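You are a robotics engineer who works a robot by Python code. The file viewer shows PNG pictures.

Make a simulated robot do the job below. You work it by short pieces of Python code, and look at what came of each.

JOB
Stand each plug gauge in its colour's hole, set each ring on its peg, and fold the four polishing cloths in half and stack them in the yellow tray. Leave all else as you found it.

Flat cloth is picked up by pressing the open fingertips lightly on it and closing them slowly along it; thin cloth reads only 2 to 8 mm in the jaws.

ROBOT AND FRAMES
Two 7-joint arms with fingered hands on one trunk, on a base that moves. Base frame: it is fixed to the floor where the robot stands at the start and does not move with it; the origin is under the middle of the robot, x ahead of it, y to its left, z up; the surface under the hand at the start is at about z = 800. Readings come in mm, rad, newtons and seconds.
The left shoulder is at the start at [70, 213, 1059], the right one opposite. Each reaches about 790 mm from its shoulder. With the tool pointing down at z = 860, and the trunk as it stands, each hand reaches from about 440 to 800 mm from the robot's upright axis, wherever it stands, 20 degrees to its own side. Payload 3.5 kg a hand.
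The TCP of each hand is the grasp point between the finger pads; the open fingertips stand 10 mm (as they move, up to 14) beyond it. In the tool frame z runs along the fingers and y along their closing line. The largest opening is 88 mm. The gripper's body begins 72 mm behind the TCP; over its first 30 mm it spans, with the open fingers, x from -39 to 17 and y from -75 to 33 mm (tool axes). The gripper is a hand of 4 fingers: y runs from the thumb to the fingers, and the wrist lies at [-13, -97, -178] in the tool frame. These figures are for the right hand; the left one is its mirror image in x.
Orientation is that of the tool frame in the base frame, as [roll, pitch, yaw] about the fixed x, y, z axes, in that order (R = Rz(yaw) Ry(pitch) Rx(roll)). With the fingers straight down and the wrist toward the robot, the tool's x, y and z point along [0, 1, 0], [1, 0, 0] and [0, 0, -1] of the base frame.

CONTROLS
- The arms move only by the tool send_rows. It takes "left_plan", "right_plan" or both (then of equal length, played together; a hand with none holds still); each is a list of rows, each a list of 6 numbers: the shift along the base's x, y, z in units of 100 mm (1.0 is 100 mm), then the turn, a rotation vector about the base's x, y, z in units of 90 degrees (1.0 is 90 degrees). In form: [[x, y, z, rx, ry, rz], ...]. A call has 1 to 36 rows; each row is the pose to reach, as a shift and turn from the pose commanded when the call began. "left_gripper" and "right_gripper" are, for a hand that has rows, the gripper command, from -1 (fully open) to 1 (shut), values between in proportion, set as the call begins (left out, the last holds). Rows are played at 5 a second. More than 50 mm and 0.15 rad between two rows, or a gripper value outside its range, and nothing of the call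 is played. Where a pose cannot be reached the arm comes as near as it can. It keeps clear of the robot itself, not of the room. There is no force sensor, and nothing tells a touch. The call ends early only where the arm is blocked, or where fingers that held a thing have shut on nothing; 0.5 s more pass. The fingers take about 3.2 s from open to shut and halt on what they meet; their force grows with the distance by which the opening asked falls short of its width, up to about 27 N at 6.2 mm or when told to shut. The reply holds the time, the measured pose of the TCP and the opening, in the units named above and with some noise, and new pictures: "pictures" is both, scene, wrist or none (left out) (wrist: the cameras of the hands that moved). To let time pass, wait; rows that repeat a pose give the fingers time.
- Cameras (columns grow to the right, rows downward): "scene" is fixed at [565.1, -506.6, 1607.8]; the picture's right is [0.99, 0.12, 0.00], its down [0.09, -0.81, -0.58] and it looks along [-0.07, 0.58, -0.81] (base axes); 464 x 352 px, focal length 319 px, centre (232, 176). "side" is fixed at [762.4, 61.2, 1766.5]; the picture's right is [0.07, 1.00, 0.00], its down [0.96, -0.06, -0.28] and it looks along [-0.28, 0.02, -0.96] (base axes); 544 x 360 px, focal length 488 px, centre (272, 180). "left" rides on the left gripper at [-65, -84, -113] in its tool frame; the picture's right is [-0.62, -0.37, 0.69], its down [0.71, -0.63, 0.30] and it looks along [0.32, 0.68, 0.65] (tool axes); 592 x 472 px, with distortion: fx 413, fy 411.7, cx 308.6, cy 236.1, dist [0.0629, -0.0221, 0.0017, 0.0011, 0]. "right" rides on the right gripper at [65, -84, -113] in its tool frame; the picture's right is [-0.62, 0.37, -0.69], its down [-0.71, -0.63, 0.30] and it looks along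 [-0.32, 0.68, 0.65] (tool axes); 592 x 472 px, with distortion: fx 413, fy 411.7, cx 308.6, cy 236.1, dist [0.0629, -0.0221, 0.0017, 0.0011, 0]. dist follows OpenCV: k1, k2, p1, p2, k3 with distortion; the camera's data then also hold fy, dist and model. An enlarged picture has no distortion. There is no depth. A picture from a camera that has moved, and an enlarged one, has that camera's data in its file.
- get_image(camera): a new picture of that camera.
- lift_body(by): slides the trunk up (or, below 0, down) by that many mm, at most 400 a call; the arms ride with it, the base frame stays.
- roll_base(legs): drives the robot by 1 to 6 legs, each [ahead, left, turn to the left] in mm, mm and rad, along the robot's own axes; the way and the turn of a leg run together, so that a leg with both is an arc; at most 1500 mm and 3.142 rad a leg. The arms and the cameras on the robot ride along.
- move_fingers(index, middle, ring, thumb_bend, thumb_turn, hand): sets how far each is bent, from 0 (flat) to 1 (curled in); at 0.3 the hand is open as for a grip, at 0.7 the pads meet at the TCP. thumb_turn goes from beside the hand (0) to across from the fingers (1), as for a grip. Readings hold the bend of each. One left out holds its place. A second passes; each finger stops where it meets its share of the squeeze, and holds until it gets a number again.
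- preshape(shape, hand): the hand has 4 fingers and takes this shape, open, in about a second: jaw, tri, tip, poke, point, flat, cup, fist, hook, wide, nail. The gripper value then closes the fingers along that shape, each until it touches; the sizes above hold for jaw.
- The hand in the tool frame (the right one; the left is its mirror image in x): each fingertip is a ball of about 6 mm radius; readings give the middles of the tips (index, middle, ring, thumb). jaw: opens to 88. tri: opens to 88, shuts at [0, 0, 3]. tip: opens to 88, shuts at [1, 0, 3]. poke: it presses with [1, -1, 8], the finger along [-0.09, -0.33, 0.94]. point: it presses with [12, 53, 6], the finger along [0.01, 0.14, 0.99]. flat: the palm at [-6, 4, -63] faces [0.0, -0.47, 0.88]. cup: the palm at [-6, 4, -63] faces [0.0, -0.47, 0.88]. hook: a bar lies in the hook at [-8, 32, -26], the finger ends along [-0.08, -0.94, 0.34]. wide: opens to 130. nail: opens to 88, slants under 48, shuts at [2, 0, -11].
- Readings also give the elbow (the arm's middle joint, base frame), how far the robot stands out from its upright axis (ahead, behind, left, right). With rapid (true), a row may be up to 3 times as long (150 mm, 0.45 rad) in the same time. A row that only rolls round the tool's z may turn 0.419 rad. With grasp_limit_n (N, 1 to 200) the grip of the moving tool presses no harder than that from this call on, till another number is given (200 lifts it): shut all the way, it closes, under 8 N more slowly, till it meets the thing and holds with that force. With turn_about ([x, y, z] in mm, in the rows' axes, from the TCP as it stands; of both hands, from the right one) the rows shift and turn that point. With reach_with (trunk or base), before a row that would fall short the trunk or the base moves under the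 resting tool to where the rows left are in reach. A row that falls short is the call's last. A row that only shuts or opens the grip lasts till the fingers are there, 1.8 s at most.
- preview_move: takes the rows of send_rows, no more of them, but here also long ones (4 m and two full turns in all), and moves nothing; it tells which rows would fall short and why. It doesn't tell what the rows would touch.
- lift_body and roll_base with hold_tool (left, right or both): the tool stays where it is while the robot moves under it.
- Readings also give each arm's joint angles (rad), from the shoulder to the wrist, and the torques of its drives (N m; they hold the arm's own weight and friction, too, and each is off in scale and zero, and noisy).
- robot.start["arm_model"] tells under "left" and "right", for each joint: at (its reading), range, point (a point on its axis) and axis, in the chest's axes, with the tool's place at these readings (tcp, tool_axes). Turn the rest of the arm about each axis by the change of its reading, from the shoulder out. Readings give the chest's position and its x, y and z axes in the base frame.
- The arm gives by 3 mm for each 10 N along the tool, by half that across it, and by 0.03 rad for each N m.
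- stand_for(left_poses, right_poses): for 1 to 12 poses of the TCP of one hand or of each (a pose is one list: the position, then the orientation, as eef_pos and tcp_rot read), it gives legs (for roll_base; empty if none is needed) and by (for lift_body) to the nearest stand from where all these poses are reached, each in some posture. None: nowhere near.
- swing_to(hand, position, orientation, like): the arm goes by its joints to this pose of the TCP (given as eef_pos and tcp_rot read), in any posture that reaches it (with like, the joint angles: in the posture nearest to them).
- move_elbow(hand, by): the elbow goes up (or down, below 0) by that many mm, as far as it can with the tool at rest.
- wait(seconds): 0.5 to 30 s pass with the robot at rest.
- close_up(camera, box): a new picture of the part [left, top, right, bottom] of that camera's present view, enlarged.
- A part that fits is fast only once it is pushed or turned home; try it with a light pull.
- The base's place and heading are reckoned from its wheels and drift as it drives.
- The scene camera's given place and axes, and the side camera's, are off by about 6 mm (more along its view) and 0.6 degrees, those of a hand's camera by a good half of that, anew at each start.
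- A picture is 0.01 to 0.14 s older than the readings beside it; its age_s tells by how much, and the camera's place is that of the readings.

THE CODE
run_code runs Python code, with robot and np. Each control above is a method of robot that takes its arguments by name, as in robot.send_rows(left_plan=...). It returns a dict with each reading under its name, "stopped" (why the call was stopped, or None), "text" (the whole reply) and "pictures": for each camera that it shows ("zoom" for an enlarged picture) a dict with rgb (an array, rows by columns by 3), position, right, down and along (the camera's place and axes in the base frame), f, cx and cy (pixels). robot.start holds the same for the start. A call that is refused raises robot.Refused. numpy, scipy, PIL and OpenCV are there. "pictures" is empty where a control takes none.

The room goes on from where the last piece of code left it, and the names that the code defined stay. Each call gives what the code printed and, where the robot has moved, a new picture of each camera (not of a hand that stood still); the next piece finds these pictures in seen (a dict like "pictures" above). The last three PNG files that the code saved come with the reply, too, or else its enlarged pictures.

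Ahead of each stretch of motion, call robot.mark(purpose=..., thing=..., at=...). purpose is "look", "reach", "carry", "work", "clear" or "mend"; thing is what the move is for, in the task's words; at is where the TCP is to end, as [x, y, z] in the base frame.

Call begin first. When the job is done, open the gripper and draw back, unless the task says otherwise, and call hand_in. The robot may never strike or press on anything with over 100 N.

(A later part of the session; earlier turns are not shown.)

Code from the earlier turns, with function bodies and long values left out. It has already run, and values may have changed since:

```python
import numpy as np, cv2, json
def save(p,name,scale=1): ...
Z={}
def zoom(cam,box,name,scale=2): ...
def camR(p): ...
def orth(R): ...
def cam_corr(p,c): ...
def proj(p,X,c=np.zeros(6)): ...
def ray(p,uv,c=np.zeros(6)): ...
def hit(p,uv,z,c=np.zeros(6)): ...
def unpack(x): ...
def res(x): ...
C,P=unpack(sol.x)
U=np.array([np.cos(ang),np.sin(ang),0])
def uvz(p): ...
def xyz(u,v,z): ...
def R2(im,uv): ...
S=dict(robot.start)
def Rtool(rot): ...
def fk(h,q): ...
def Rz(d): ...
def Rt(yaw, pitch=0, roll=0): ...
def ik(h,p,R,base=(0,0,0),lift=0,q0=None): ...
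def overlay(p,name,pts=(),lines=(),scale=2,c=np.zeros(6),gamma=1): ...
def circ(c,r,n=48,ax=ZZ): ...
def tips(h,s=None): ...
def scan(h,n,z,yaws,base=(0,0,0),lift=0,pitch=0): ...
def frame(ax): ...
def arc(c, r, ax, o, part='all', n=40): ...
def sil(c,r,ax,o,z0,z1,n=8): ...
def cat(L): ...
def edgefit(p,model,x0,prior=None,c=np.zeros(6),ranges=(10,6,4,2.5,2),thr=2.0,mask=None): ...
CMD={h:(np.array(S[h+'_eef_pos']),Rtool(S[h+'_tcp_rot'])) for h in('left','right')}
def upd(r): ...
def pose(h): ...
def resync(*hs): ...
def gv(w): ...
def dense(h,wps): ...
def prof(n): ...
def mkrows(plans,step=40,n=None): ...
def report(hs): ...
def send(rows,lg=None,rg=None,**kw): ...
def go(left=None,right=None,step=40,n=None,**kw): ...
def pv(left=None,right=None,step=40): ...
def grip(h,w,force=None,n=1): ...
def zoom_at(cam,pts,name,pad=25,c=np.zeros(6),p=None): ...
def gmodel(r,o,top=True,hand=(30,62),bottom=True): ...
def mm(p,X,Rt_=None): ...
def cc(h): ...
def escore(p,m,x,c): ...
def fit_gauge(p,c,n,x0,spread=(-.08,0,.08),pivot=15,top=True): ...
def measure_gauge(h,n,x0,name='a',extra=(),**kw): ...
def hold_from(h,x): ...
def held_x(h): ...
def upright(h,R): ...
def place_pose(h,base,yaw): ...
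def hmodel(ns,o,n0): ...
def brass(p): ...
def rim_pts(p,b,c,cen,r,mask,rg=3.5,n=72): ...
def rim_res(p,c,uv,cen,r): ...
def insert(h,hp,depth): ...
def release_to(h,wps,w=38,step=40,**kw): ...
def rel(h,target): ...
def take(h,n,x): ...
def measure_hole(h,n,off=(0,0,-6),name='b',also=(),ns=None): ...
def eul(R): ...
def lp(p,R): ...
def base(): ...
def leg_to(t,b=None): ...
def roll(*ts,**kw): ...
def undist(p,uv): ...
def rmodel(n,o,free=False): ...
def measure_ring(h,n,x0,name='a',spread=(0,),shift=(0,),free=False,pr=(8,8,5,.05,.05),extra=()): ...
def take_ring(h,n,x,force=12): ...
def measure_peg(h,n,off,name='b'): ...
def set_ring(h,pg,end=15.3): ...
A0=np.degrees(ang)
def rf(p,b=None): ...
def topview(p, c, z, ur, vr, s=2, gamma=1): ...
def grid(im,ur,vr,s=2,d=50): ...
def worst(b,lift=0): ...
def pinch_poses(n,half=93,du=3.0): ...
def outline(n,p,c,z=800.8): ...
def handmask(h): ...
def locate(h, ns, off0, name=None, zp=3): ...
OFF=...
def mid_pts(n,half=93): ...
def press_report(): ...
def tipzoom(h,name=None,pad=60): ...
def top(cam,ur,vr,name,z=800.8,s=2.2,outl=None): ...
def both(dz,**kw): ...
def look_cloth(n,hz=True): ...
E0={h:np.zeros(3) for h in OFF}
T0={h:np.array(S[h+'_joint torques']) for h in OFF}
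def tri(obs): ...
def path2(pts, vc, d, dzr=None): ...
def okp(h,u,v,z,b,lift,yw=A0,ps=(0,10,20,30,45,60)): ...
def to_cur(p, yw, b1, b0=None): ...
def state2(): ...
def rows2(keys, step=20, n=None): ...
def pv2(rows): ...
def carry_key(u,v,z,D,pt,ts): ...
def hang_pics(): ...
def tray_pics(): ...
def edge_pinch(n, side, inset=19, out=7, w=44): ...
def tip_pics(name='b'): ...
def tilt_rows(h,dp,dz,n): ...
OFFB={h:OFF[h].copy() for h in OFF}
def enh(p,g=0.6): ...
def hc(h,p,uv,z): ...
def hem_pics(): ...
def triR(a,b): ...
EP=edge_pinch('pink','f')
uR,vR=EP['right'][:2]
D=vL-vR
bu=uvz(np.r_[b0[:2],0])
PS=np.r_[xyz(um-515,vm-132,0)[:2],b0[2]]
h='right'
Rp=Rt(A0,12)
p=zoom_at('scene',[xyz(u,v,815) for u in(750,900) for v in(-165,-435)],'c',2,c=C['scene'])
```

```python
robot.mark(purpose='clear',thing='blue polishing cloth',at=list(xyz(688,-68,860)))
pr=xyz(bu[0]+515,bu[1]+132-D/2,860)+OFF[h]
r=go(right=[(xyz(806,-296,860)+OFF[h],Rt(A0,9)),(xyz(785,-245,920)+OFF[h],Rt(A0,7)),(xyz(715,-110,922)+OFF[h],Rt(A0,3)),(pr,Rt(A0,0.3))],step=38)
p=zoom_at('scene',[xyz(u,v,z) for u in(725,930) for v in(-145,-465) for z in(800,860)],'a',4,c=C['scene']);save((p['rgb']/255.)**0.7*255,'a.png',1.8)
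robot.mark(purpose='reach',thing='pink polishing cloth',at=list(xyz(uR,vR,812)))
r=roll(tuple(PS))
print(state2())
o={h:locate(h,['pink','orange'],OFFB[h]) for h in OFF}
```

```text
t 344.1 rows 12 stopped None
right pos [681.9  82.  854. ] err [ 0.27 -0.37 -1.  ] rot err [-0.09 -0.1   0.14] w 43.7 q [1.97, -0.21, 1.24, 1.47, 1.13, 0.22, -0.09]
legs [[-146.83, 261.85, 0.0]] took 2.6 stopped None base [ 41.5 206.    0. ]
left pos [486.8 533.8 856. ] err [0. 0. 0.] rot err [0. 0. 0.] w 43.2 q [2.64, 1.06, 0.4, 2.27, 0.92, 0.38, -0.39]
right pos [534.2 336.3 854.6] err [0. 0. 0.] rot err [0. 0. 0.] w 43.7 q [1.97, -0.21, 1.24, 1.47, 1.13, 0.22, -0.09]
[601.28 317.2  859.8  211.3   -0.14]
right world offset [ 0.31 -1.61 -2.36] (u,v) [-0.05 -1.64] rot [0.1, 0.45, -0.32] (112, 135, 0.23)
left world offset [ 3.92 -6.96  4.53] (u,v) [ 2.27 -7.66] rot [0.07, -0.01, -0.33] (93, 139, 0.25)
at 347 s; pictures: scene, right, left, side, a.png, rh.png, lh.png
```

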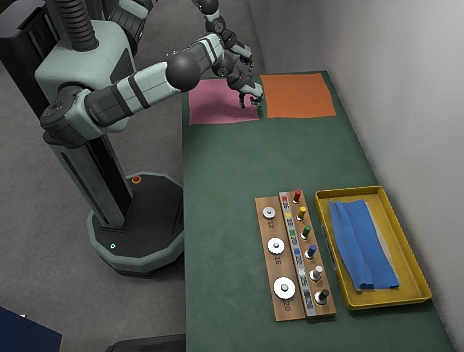

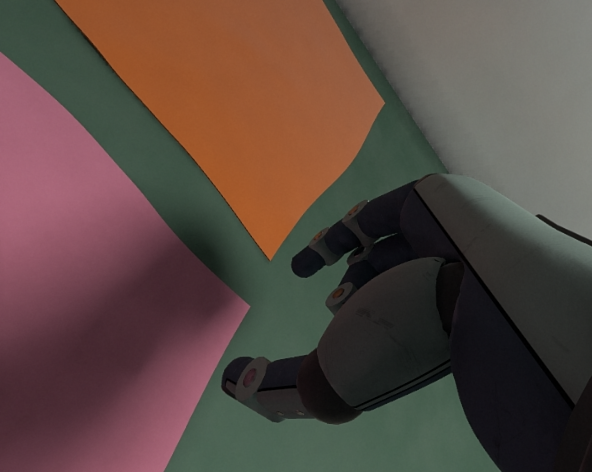

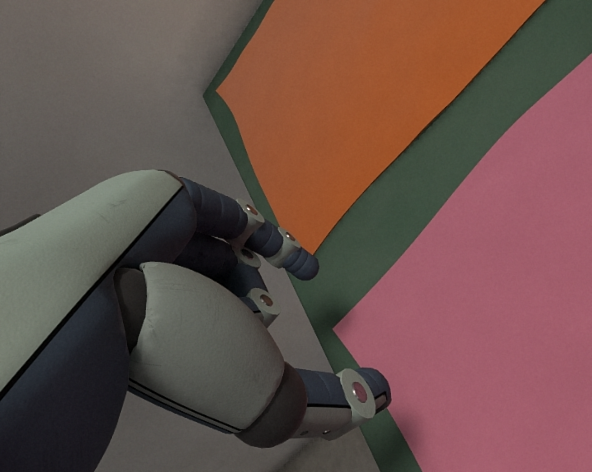

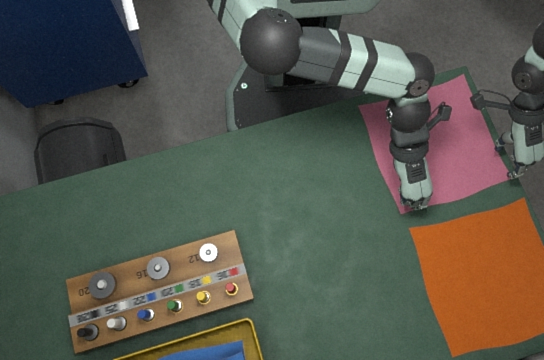

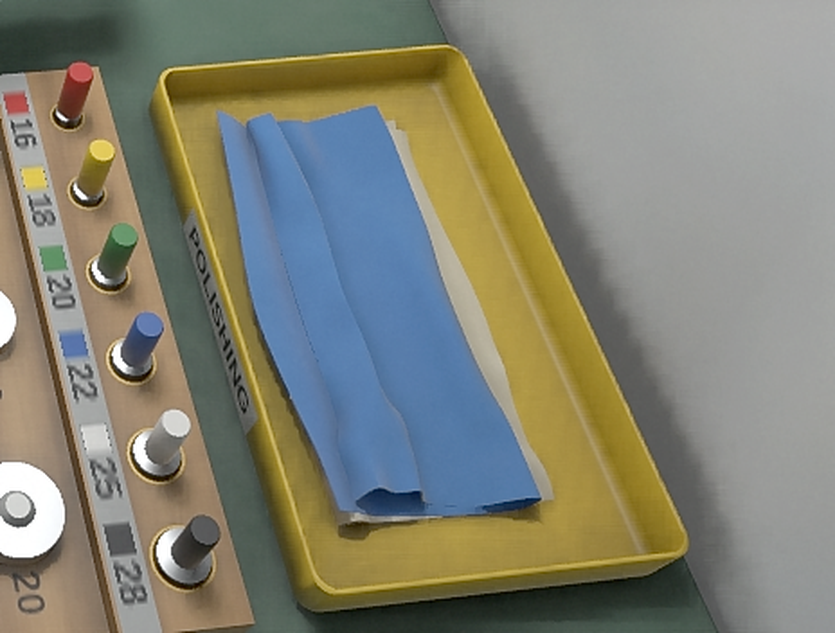

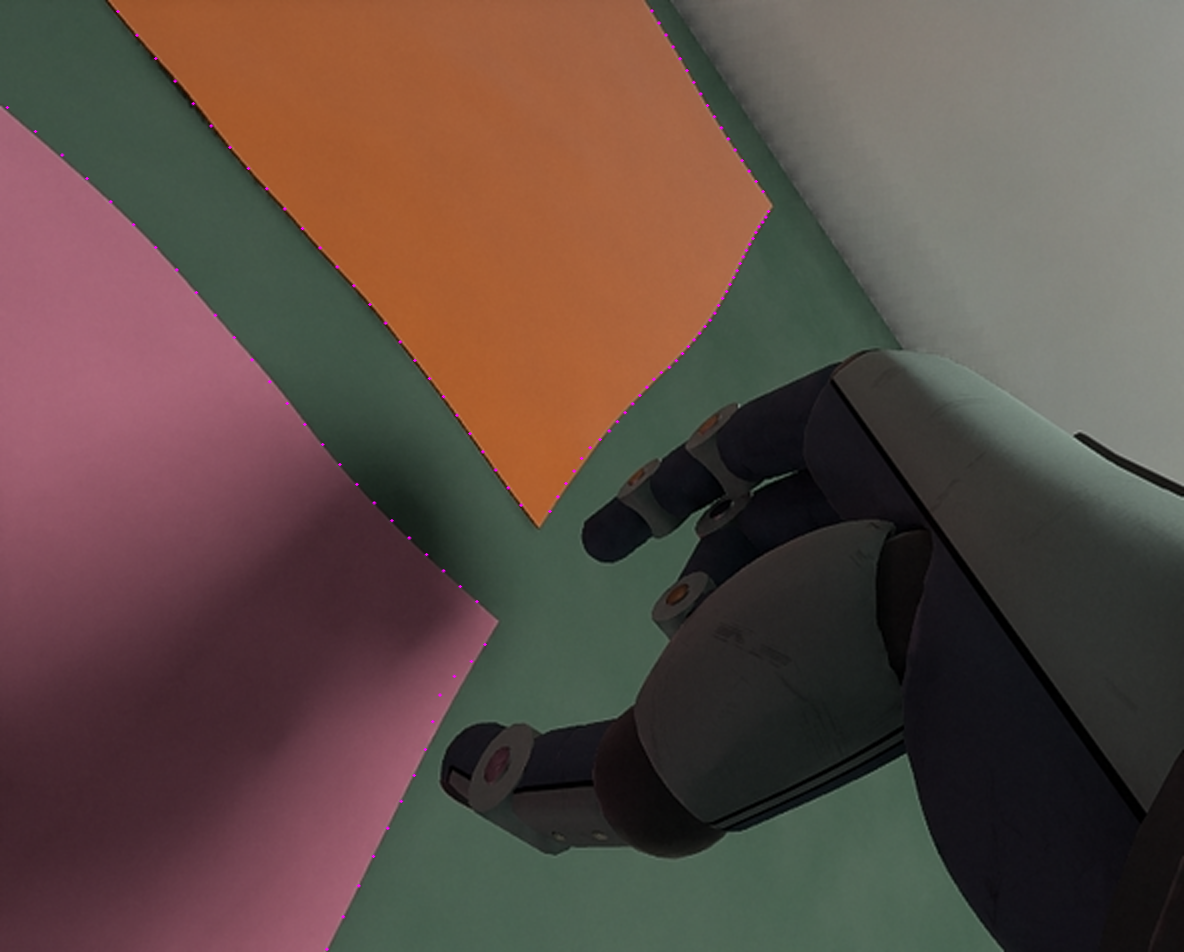

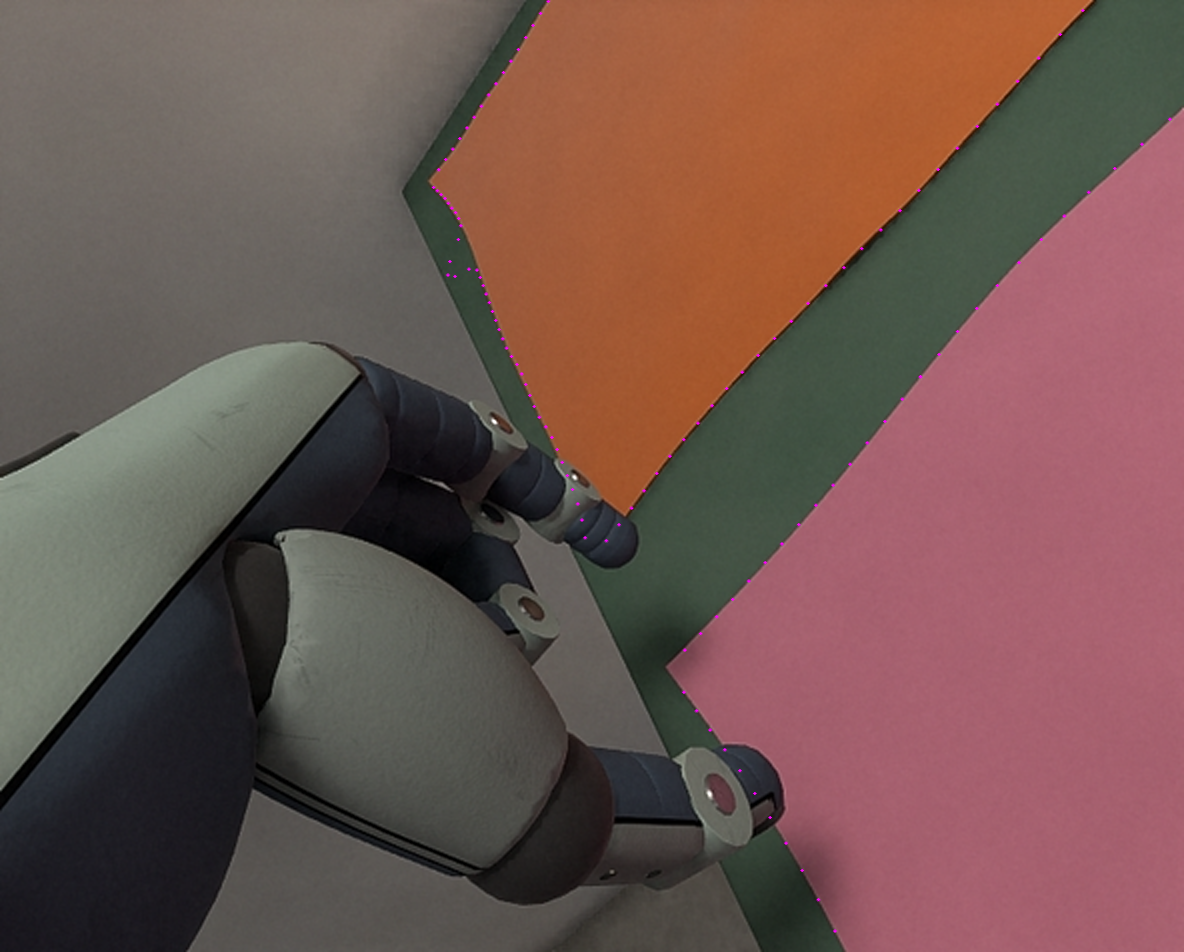

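```python
OFF.update({h:np.array(o[h]) for h in OFF})
PT={'left':0.4,'right':-0.2}
tgt={h:(xyz(EP[h][0],EP[h][1],814.5 if h=='left' else 815.2)+OFF[h],Rt(A0+1,PT[h])) for h in OFF}
r=go(**{h:[(tgt[h][0]+[0,0,10],tgt[h][1]),tgt[h]] for h in OFF},step=11)
for h in OFF: T0[h]=np.array(S[h+'_joint torques'])
o={h:locate(h,['pink','orange'],OFF[h]) for h in OFF}
tip_pics()
```

```text
t 348.5 rows 7 stopped None
left pos [492.4 546.1 819.2] err [0.07 0.6  0.17] rot err [-0.12 -0.01 -0.29] w 43.2 q [2.52, 1.08, 0.36, 2.22, 0.81, 0.46, -0.47]
right pos [539.  345.5 813.1] err [ 0.23 -0.02  0.26] rot err [-0.27  0.12  0.23] w 43.7 q [1.89, -0.26, 1.16, 1.4, 1.05, 0.25, -0.13]
right world offset [-0.68 -1.09 -2.89] (u,v) [-0.9  -0.92] rot [0.07, 0.44, -0.36] (85, 124, 0.22)
left world offset [ 3.58 -7.22  4.41] (u,v) [ 1.88 -7.84] rot [-0.02, -0.05, -0.26] (81, 117, 0.41)
at 348 s; pictures: scene, right, left, side, rh.png, lh.png, b.png
```

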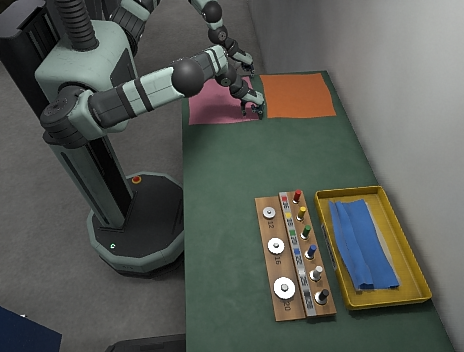

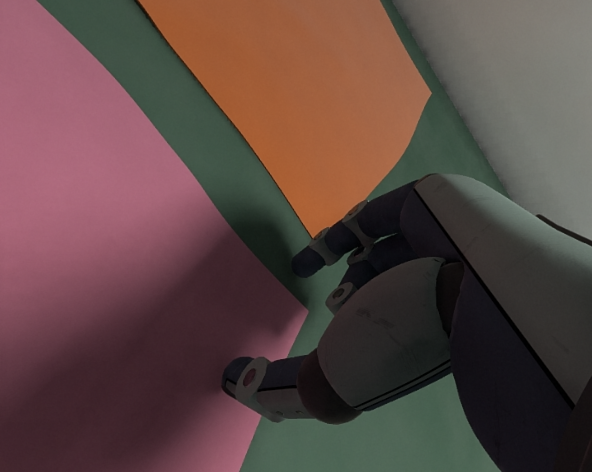

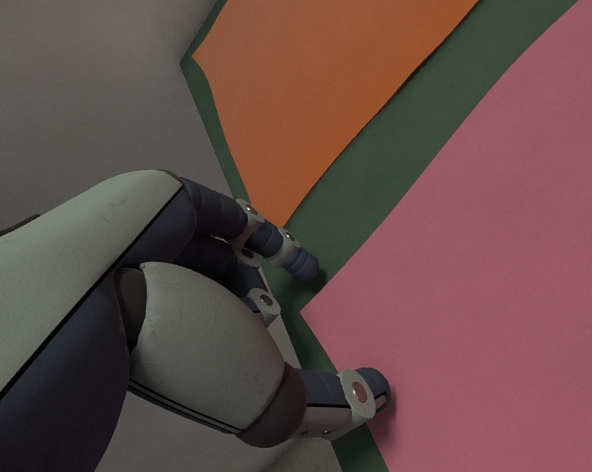

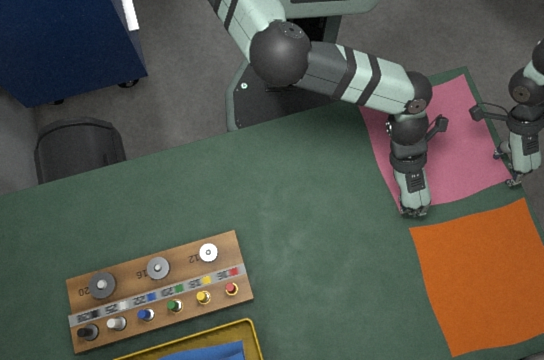

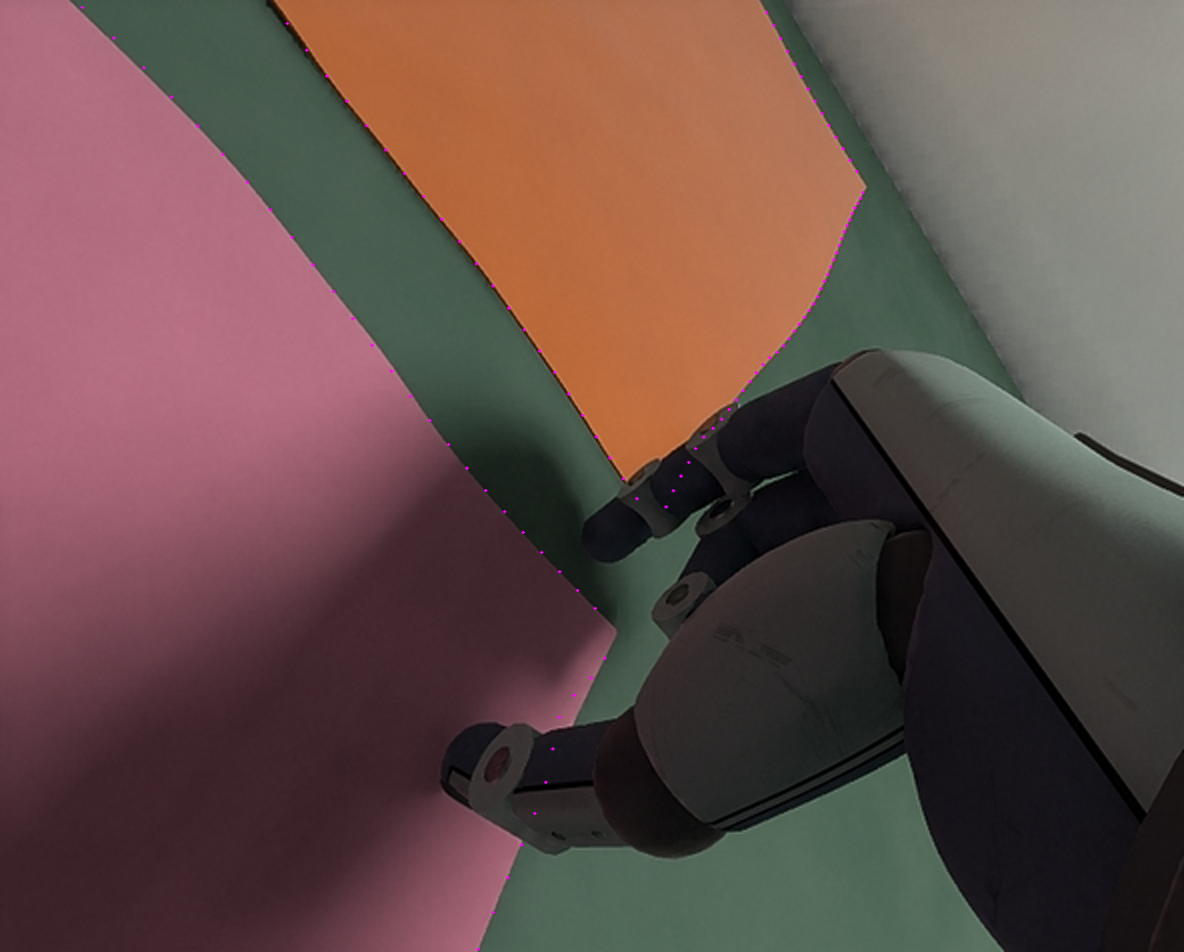

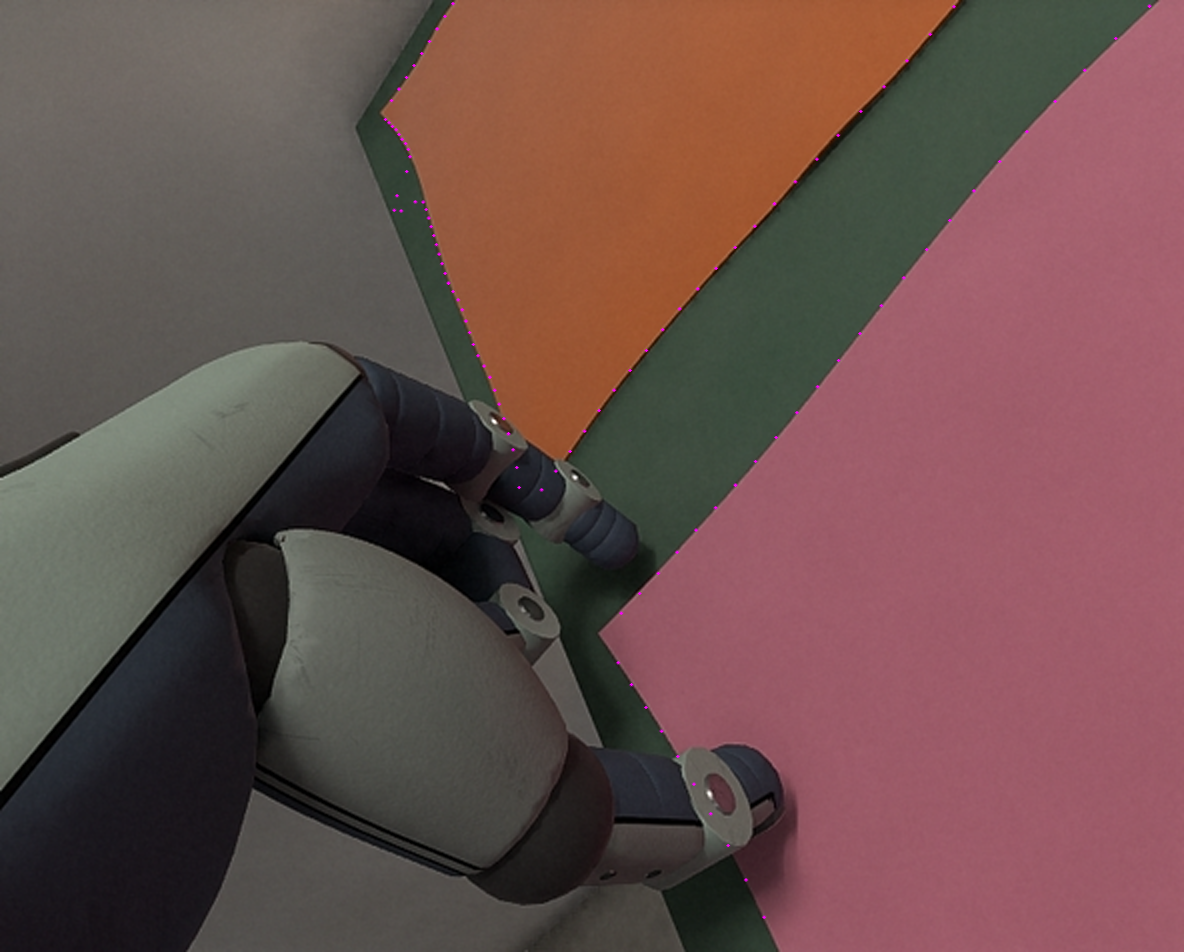

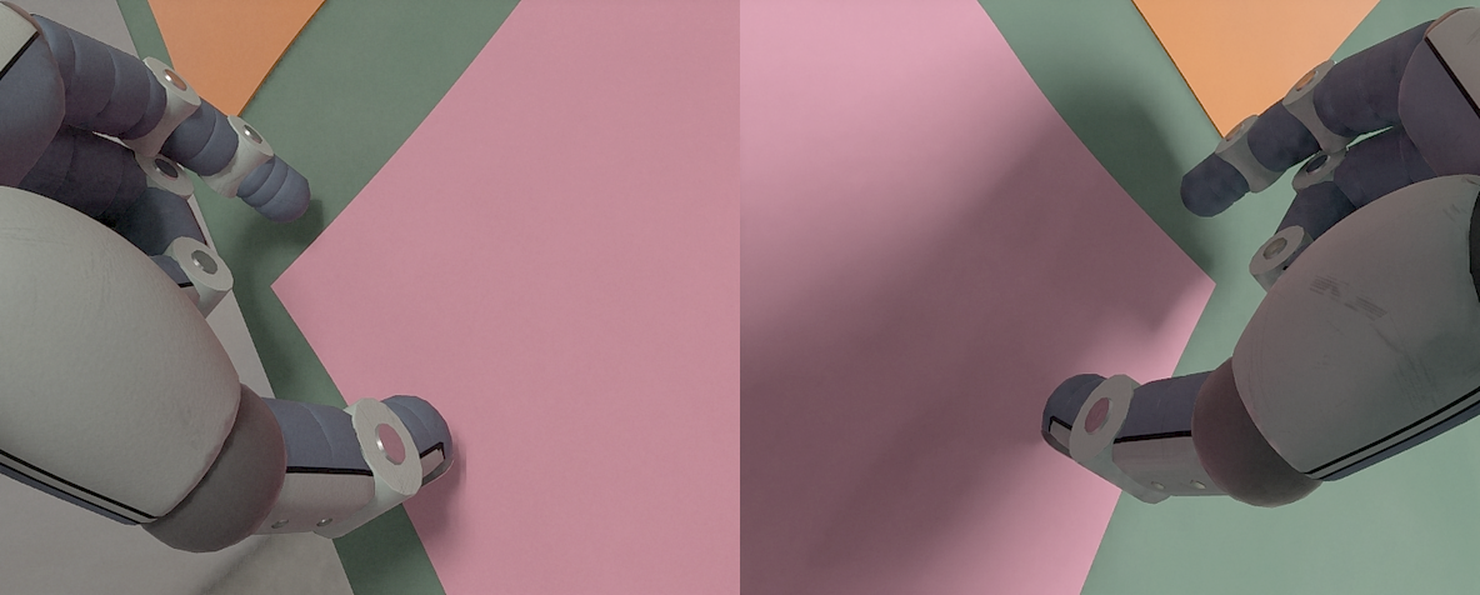

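```python
for h in OFF: E0[h]=np.array([0,0,0.1])
r=both([-2,-3.4])
press_report()
```

```text
t 349.2 rows 2 stopped None
left pos [492.9 545.8 815.6] err [ 0.57  0.3  -0.03] rot err [-0.12 -0.01 -0.29] w 43.2 q [2.51, 1.08, 0.36, 2.21, 0.79, 0.47, -0.48]
right pos [539.1 346.6 809.4] err [ 0.33  1.08 -0.04] rot err [-0.27  0.12  0.23] w 43.7 q [1.88, -0.26, 1.16, 1.39, 1.05, 0.26, -0.13]
right rise [ 0.33  1.08 -0.14] dtorque [ 0.03 -0.14 -0.05  0.13 -0.01  0.04 -0.01] [[-0.4, 26.8, 3.2], [-6.9, -3.4, -39.5], [-21.0, -6.9, -46.2], [-0.3, -29.2, 2.3]]
left rise [ 0.57  0.3  -0.13] dtorque [-0.41 -0.04 -0.03  0.01 -0.04  0.08  0.01] [[-0.2, 28.5, 2.6], [7.8, -3.0, -40.5], [20.5, -6.0, -46.7], [0.0, -29.1, 2.9]]
at 349 s; pictures: scene, right, left, side
```

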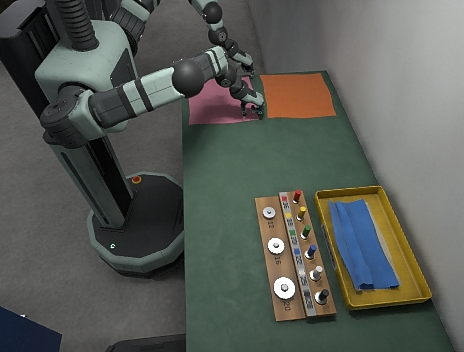

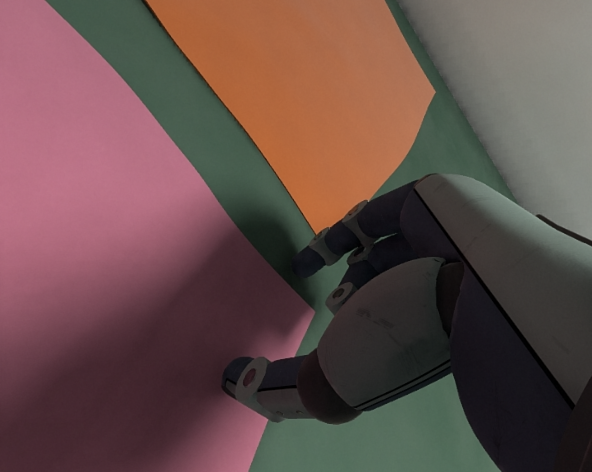

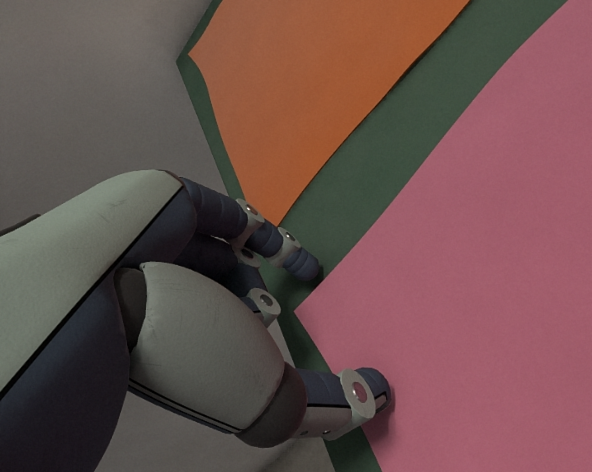

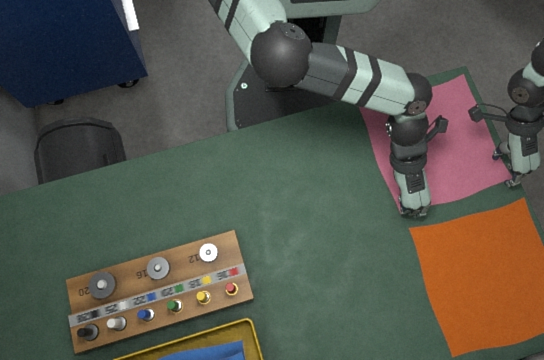

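```python
r=both([-2.0])
press_report()
```

```text
t 349.9 rows 1 stopped None
left pos [492.7 546.4 813.4] err [ 0.37  0.9  -0.23] rot err [-0.17 -0.02 -0.29] w 43.2 q [2.5, 1.08, 0.36, 2.21, 0.79, 0.47, -0.48]
right pos [539.  346.2 807.1] err [ 0.23  0.68 -0.34] rot err [-0.27  0.12  0.23] w 43.7 q [1.87, -0.26, 1.15, 1.39, 1.04, 0.26, -0.13]
right rise [ 0.23  0.68 -0.44] dtorque [-0.12 -0.03 -0.13  0.13  0.03  0.1   0.04] [[-0.4, 26.8, 3.2], [-6.9, -3.4, -39.5], [-21.0, -6.9, -46.2], [-0.3, -29.2, 2.3]]
left rise [ 0.37  0.9  -0.33] dtorque [ 0.48  0.85 -0.33 -0.1  -0.05  0.09 -0.02] [[-0.2, 28.5, 2.6], [7.8, -3.0, -40.5], [20.5, -6.0, -46.7], [0.0, -29.1, 2.9]]
at 350 s; pictures: scene, side
```

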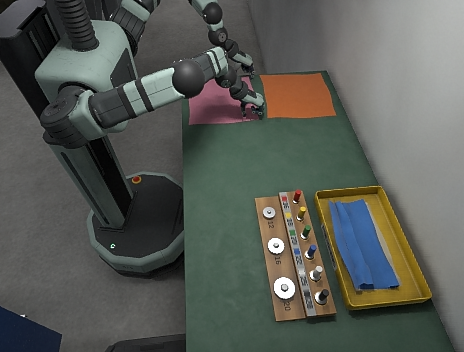

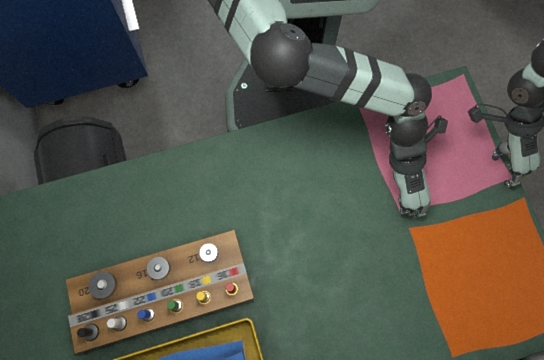

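```python
r=send({'left':tilt_rows('left',0,-1.6,1),'right':tilt_rows('right',0.15,-1.5,1)})
press_report()
```

```text
t 350.6 rows 1 stopped None
left pos [492.8 546.1 812.9] err [0.47 0.6  0.87] rot err [-0.19  0.04 -0.29] w 43.6 q [2.5, 1.08, 0.36, 2.21, 0.78, 0.47, -0.48]
right pos [539.  345.9 806.8] err [0.23 0.38 0.86] rot err [-0.3   0.26  0.23] w 43.8 q [1.87, -0.26, 1.15, 1.39, 1.04, 0.26, -0.13]
right rise [0.23 0.38 0.76] dtorque [-0.71 -0.65 -0.54  0.05  0.16 -0.22 -0.07] [[-0.4, 26.8, 3.2], [-6.9, -3.4, -39.5], [-21.0, -6.9, -46.2], [-0.3, -29.2, 2.3]]
left rise [0.47 0.6  0.77] dtorque [-0.86  0.15 -0.65 -0.16 -0.04 -0.06 -0.04] [[-0.2, 28.5, 2.6], [7.8, -3.0, -40.5], [20.5, -6.0, -46.7], [0.0, -29.1, 2.9]]
at 351 s; pictures: scene, side
```

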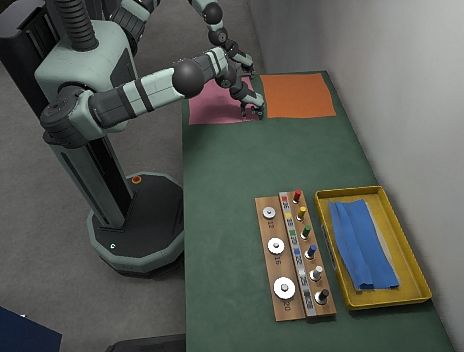

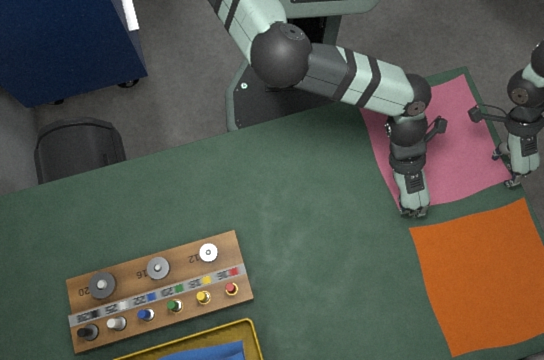

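```python
tip_pics('a')
r=send({h:np.zeros((3,6)) for h in OFF},lg=27,rg=27,grasp_limit_n=7)
press_report()
tip_pics()
```

```text
t 352.5 rows 3 stopped stopped in row 3 (right hand): the held thing left the tool; the commanded pose is now the measured one
right pos [539.4 346.  807.1] err [0.63 0.48 1.16] rot err [-0.3   0.26  0.11] w 22.6 q [1.87, -0.26, 1.15, 1.39, 1.04, 0.26, -0.13]
left pos [492.9 545.7 812.6] err [0.57 0.2  0.57] rot err [-0.23 -0.03 -0.29] w 22.5 q [2.5, 1.08, 0.36, 2.21, 0.78, 0.48, -0.48]
right rise [0.63 0.48 1.06] dtorque [-0.56 -0.29 -0.68  0.59  0.22 -0.15 -0.01] [[0.5, 16.1, 2.4], [-7.3, -2.6, -41.2], [-21.0, -6.9, -46.2], [-0.1, -18.9, 2.2]]
left rise [0.57 0.2  0.47] dtorque [-0.53  0.83 -0.93  0.4   0.24 -0.38 -0.01] [[0.6, 16.5, 3.6], [7.3, -4.4, -42.0], [21.1, -6.8, -48.9], [-0.4, -16.4, 1.7]]
at 353 s; pictures: scene, right, left, side, a.png, b.png
```

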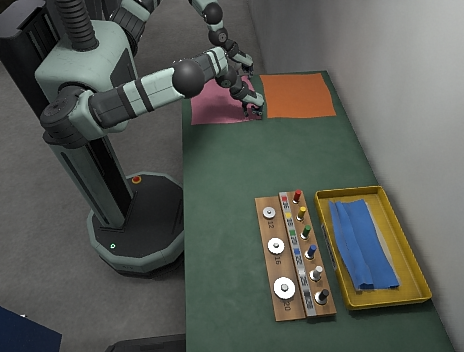

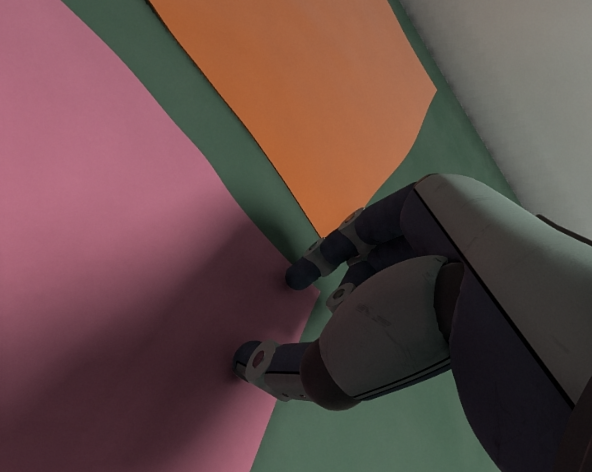

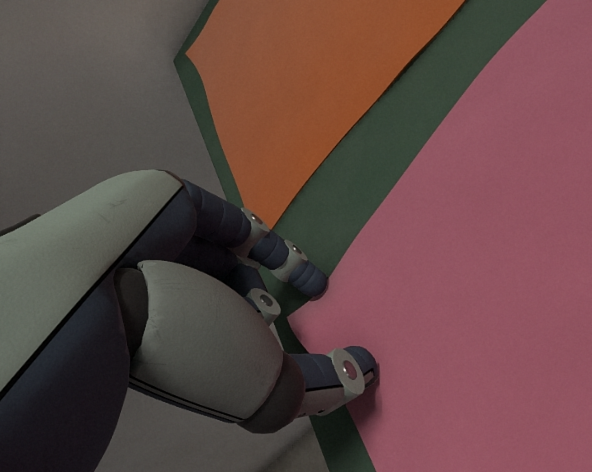

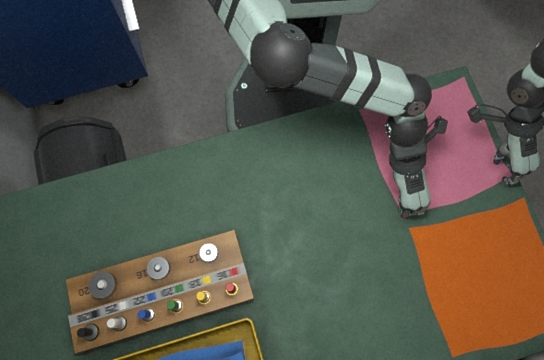

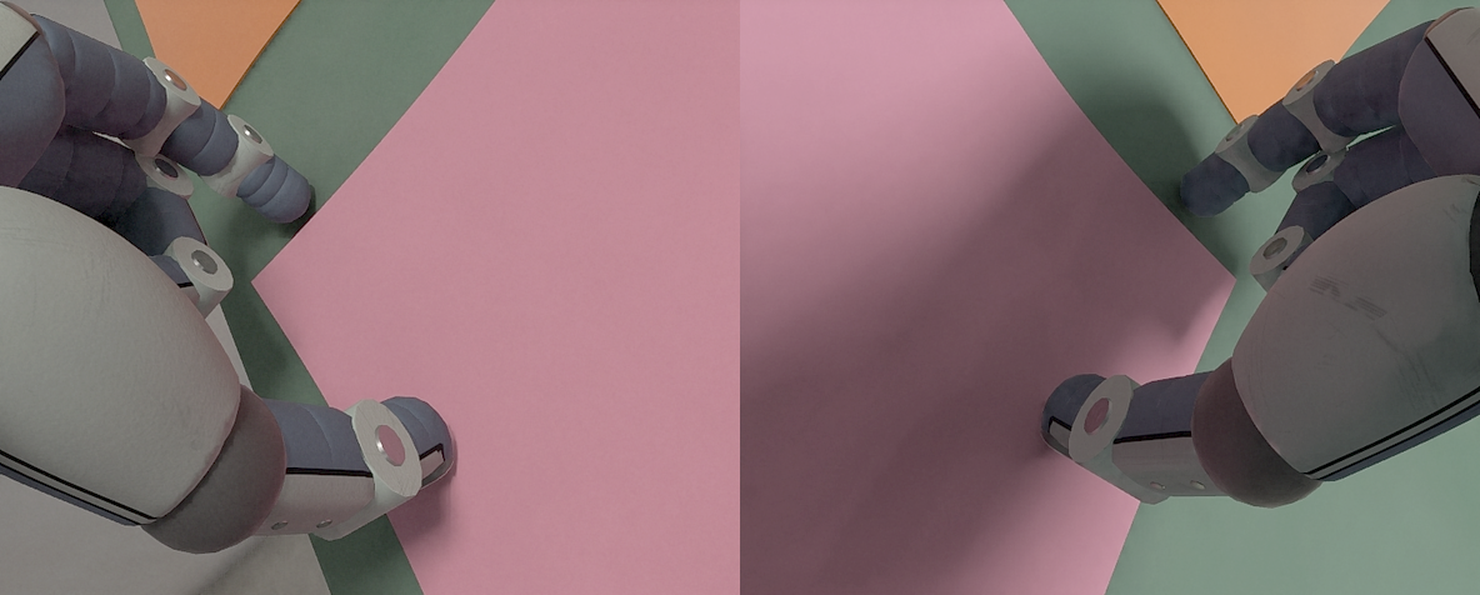

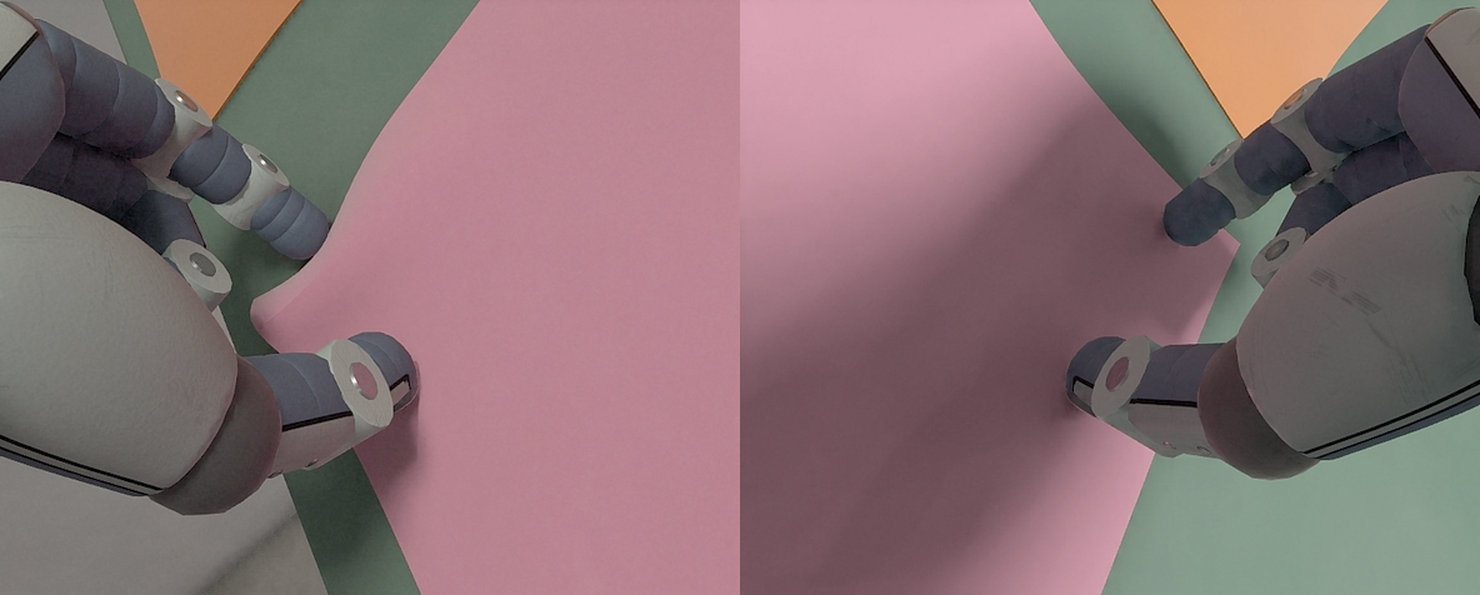

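```python
resync('right')
robot.mark(purpose='mend',thing='pink polishing cloth',at=list(xyz(613,218,812)))
p0=CMD['right'][0];pr=p0+U*11;pr[2]=805.7;Rr=Rt(A0+1,-0.7)
rows=mkrows({'right':[p0+[0,0,5],(pr+[0,0,7],Rr)]},n=5);rows['left']=np.array([[0,0,z/100,0,0,0] for z in np.linspace(0.2,1.0,5)])
r=send(rows,lg=0,rg=40,grasp_limit_n=7)
r=go(right=[(pr,Rr)],n=3)
press_report()
tip_pics()
```

```text
t 354.4 rows 5 stopped None
right pos [549.4 348.1 812.8] err [-0.72 -0.35  0.1 ] rot err [-0.14 -0.37  0.23] w 40.2 q [1.88, -0.27, 1.15, 1.34, 1.03, 0.23, -0.17]
left pos [492.7 545.6 813.5] err [0.37 0.1  0.47] rot err [-0.13  0.05 -0.29] w 5.6 q [2.5, 1.08, 0.36, 2.21, 0.79, 0.47, -0.48]
t 355.6 rows 3 stopped None
right pos [550.  348.5 806.6] err [-0.12  0.05  0.9 ] rot err [-0.14 -0.37  0.23] w 40.2 q [1.87, -0.28, 1.13, 1.33, 1.02, 0.23, -0.17]
right rise [-0.12  0.05  0.8 ] dtorque [-0.62 -0.81 -0.8  -0.22  0.19 -0.17 -0.05] [[0.0, 24.2, 3.2], [-7.3, -2.8, -39.3], [-21.0, -6.9, -46.2], [-0.7, -26.9, 2.8]]
left rise [ 0.17 -0.2   1.27] dtorque [-0.73  0.12 -0.65 -0.75 -0.07  0.25 -0.1 ] [[-2.6, 3.0, 3.0], [7.1, -3.5, -38.8], [20.7, -5.9, -46.2], [-0.2, -7.6, 3.4]]
at 356 s; pictures: scene, right, left, side, b.png
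```

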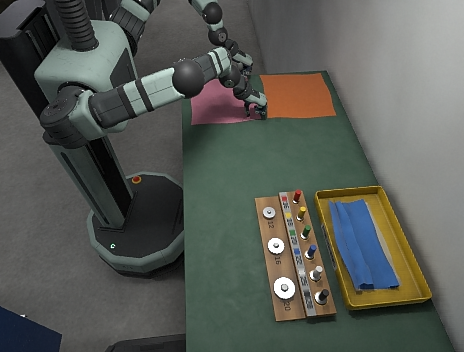

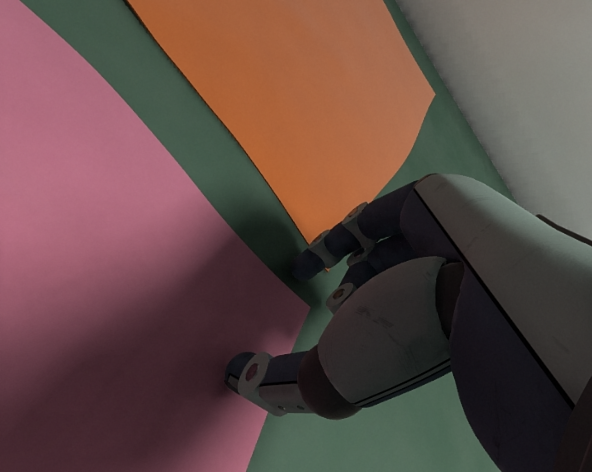

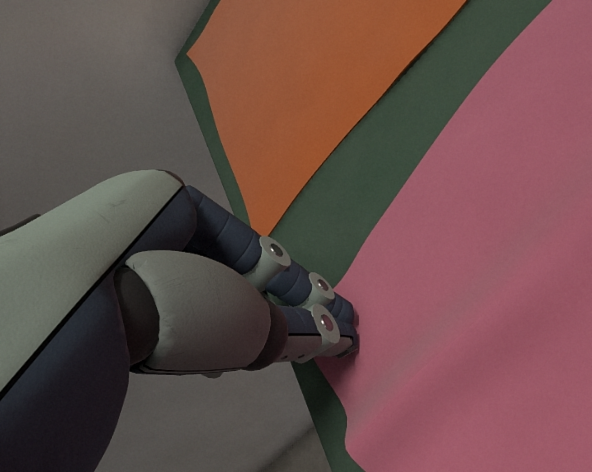

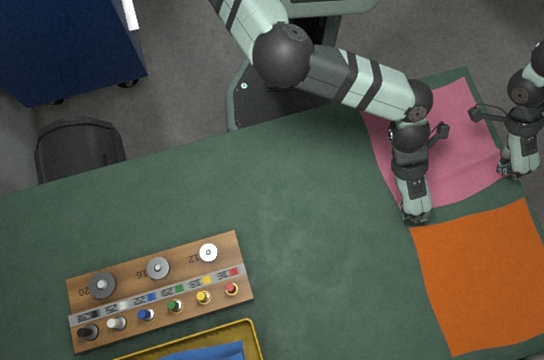

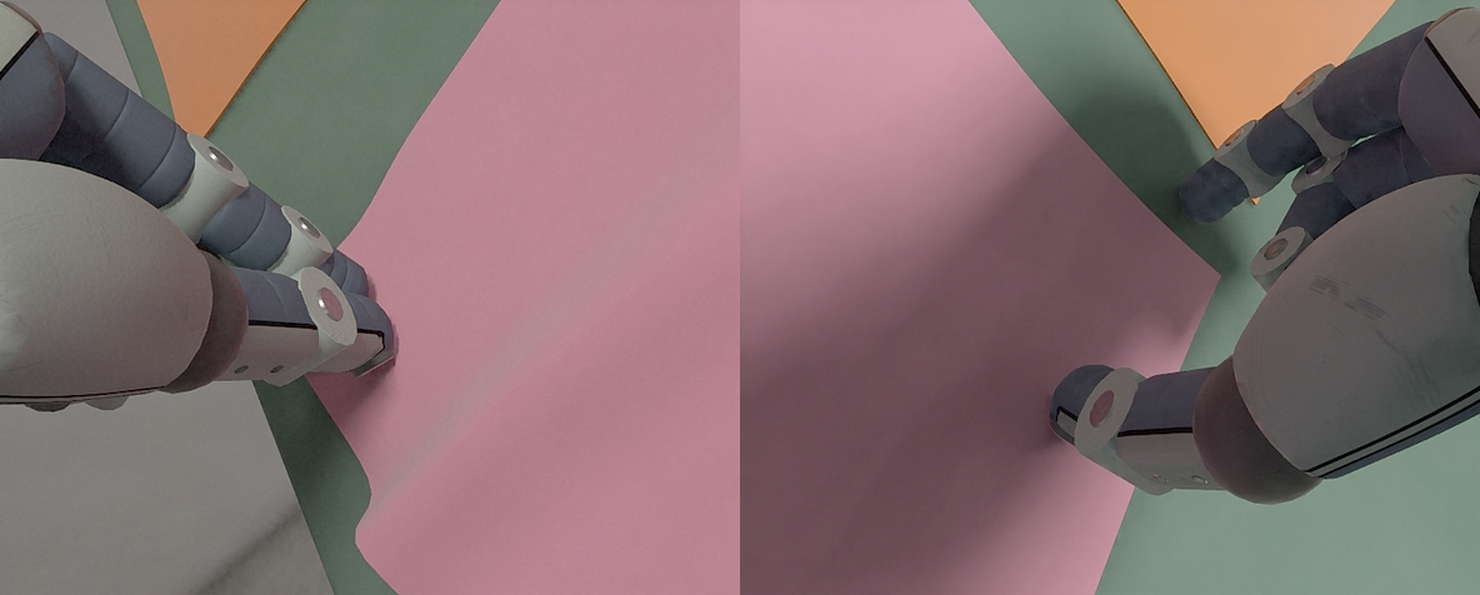

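```python
p0=CMD['left'][0]
rows=mkrows({'left':[p0+[0,0,5],p0+[0,0,8]-U*5]},n=4);rows['right']=np.zeros((4,6))
r=send(rows,lg=41,rg=24,grasp_limit_n=7)
press_report()
tip_pics()
```

```text
t 359.3 rows 4 stopped None
left pos [488.6 544.7 821.7] err [1.15 0.31 0.67] rot err [-0.12 -0.01 -0.29] w 40.6 q [2.55, 1.09, 0.35, 2.24, 0.82, 0.46, -0.46]
right pos [550.5 347.7 805.8] err [ 0.38 -0.75  0.1 ] rot err [-0.01  0.02  0.11] w 21.1 q [1.87, -0.27, 1.13, 1.33, 1.02, 0.23, -0.18]
right rise [ 0.38 -0.75 -0.  ] dtorque [-0.1  -1.13 -0.25 -0.45 -0.1   0.1  -0.01] [[0.8, 9.0, 0.6], [-6.9, -3.0, -42.9], [-21.2, -6.2, -49.3], [1.3, -11.6, 0.4]]
left rise [1.15 0.31 0.57] dtorque [-0.41 -0.08 -0.29 -0.39 -0.09  0.06 -0.04] [[-0.5, 27.5, 2.4], [6.8, -3.1, -40.2], [21.0, -6.4, -46.7], [-0.6, -27.3, 2.3]]
at 359 s; pictures: scene, right, left, side, b.png
```

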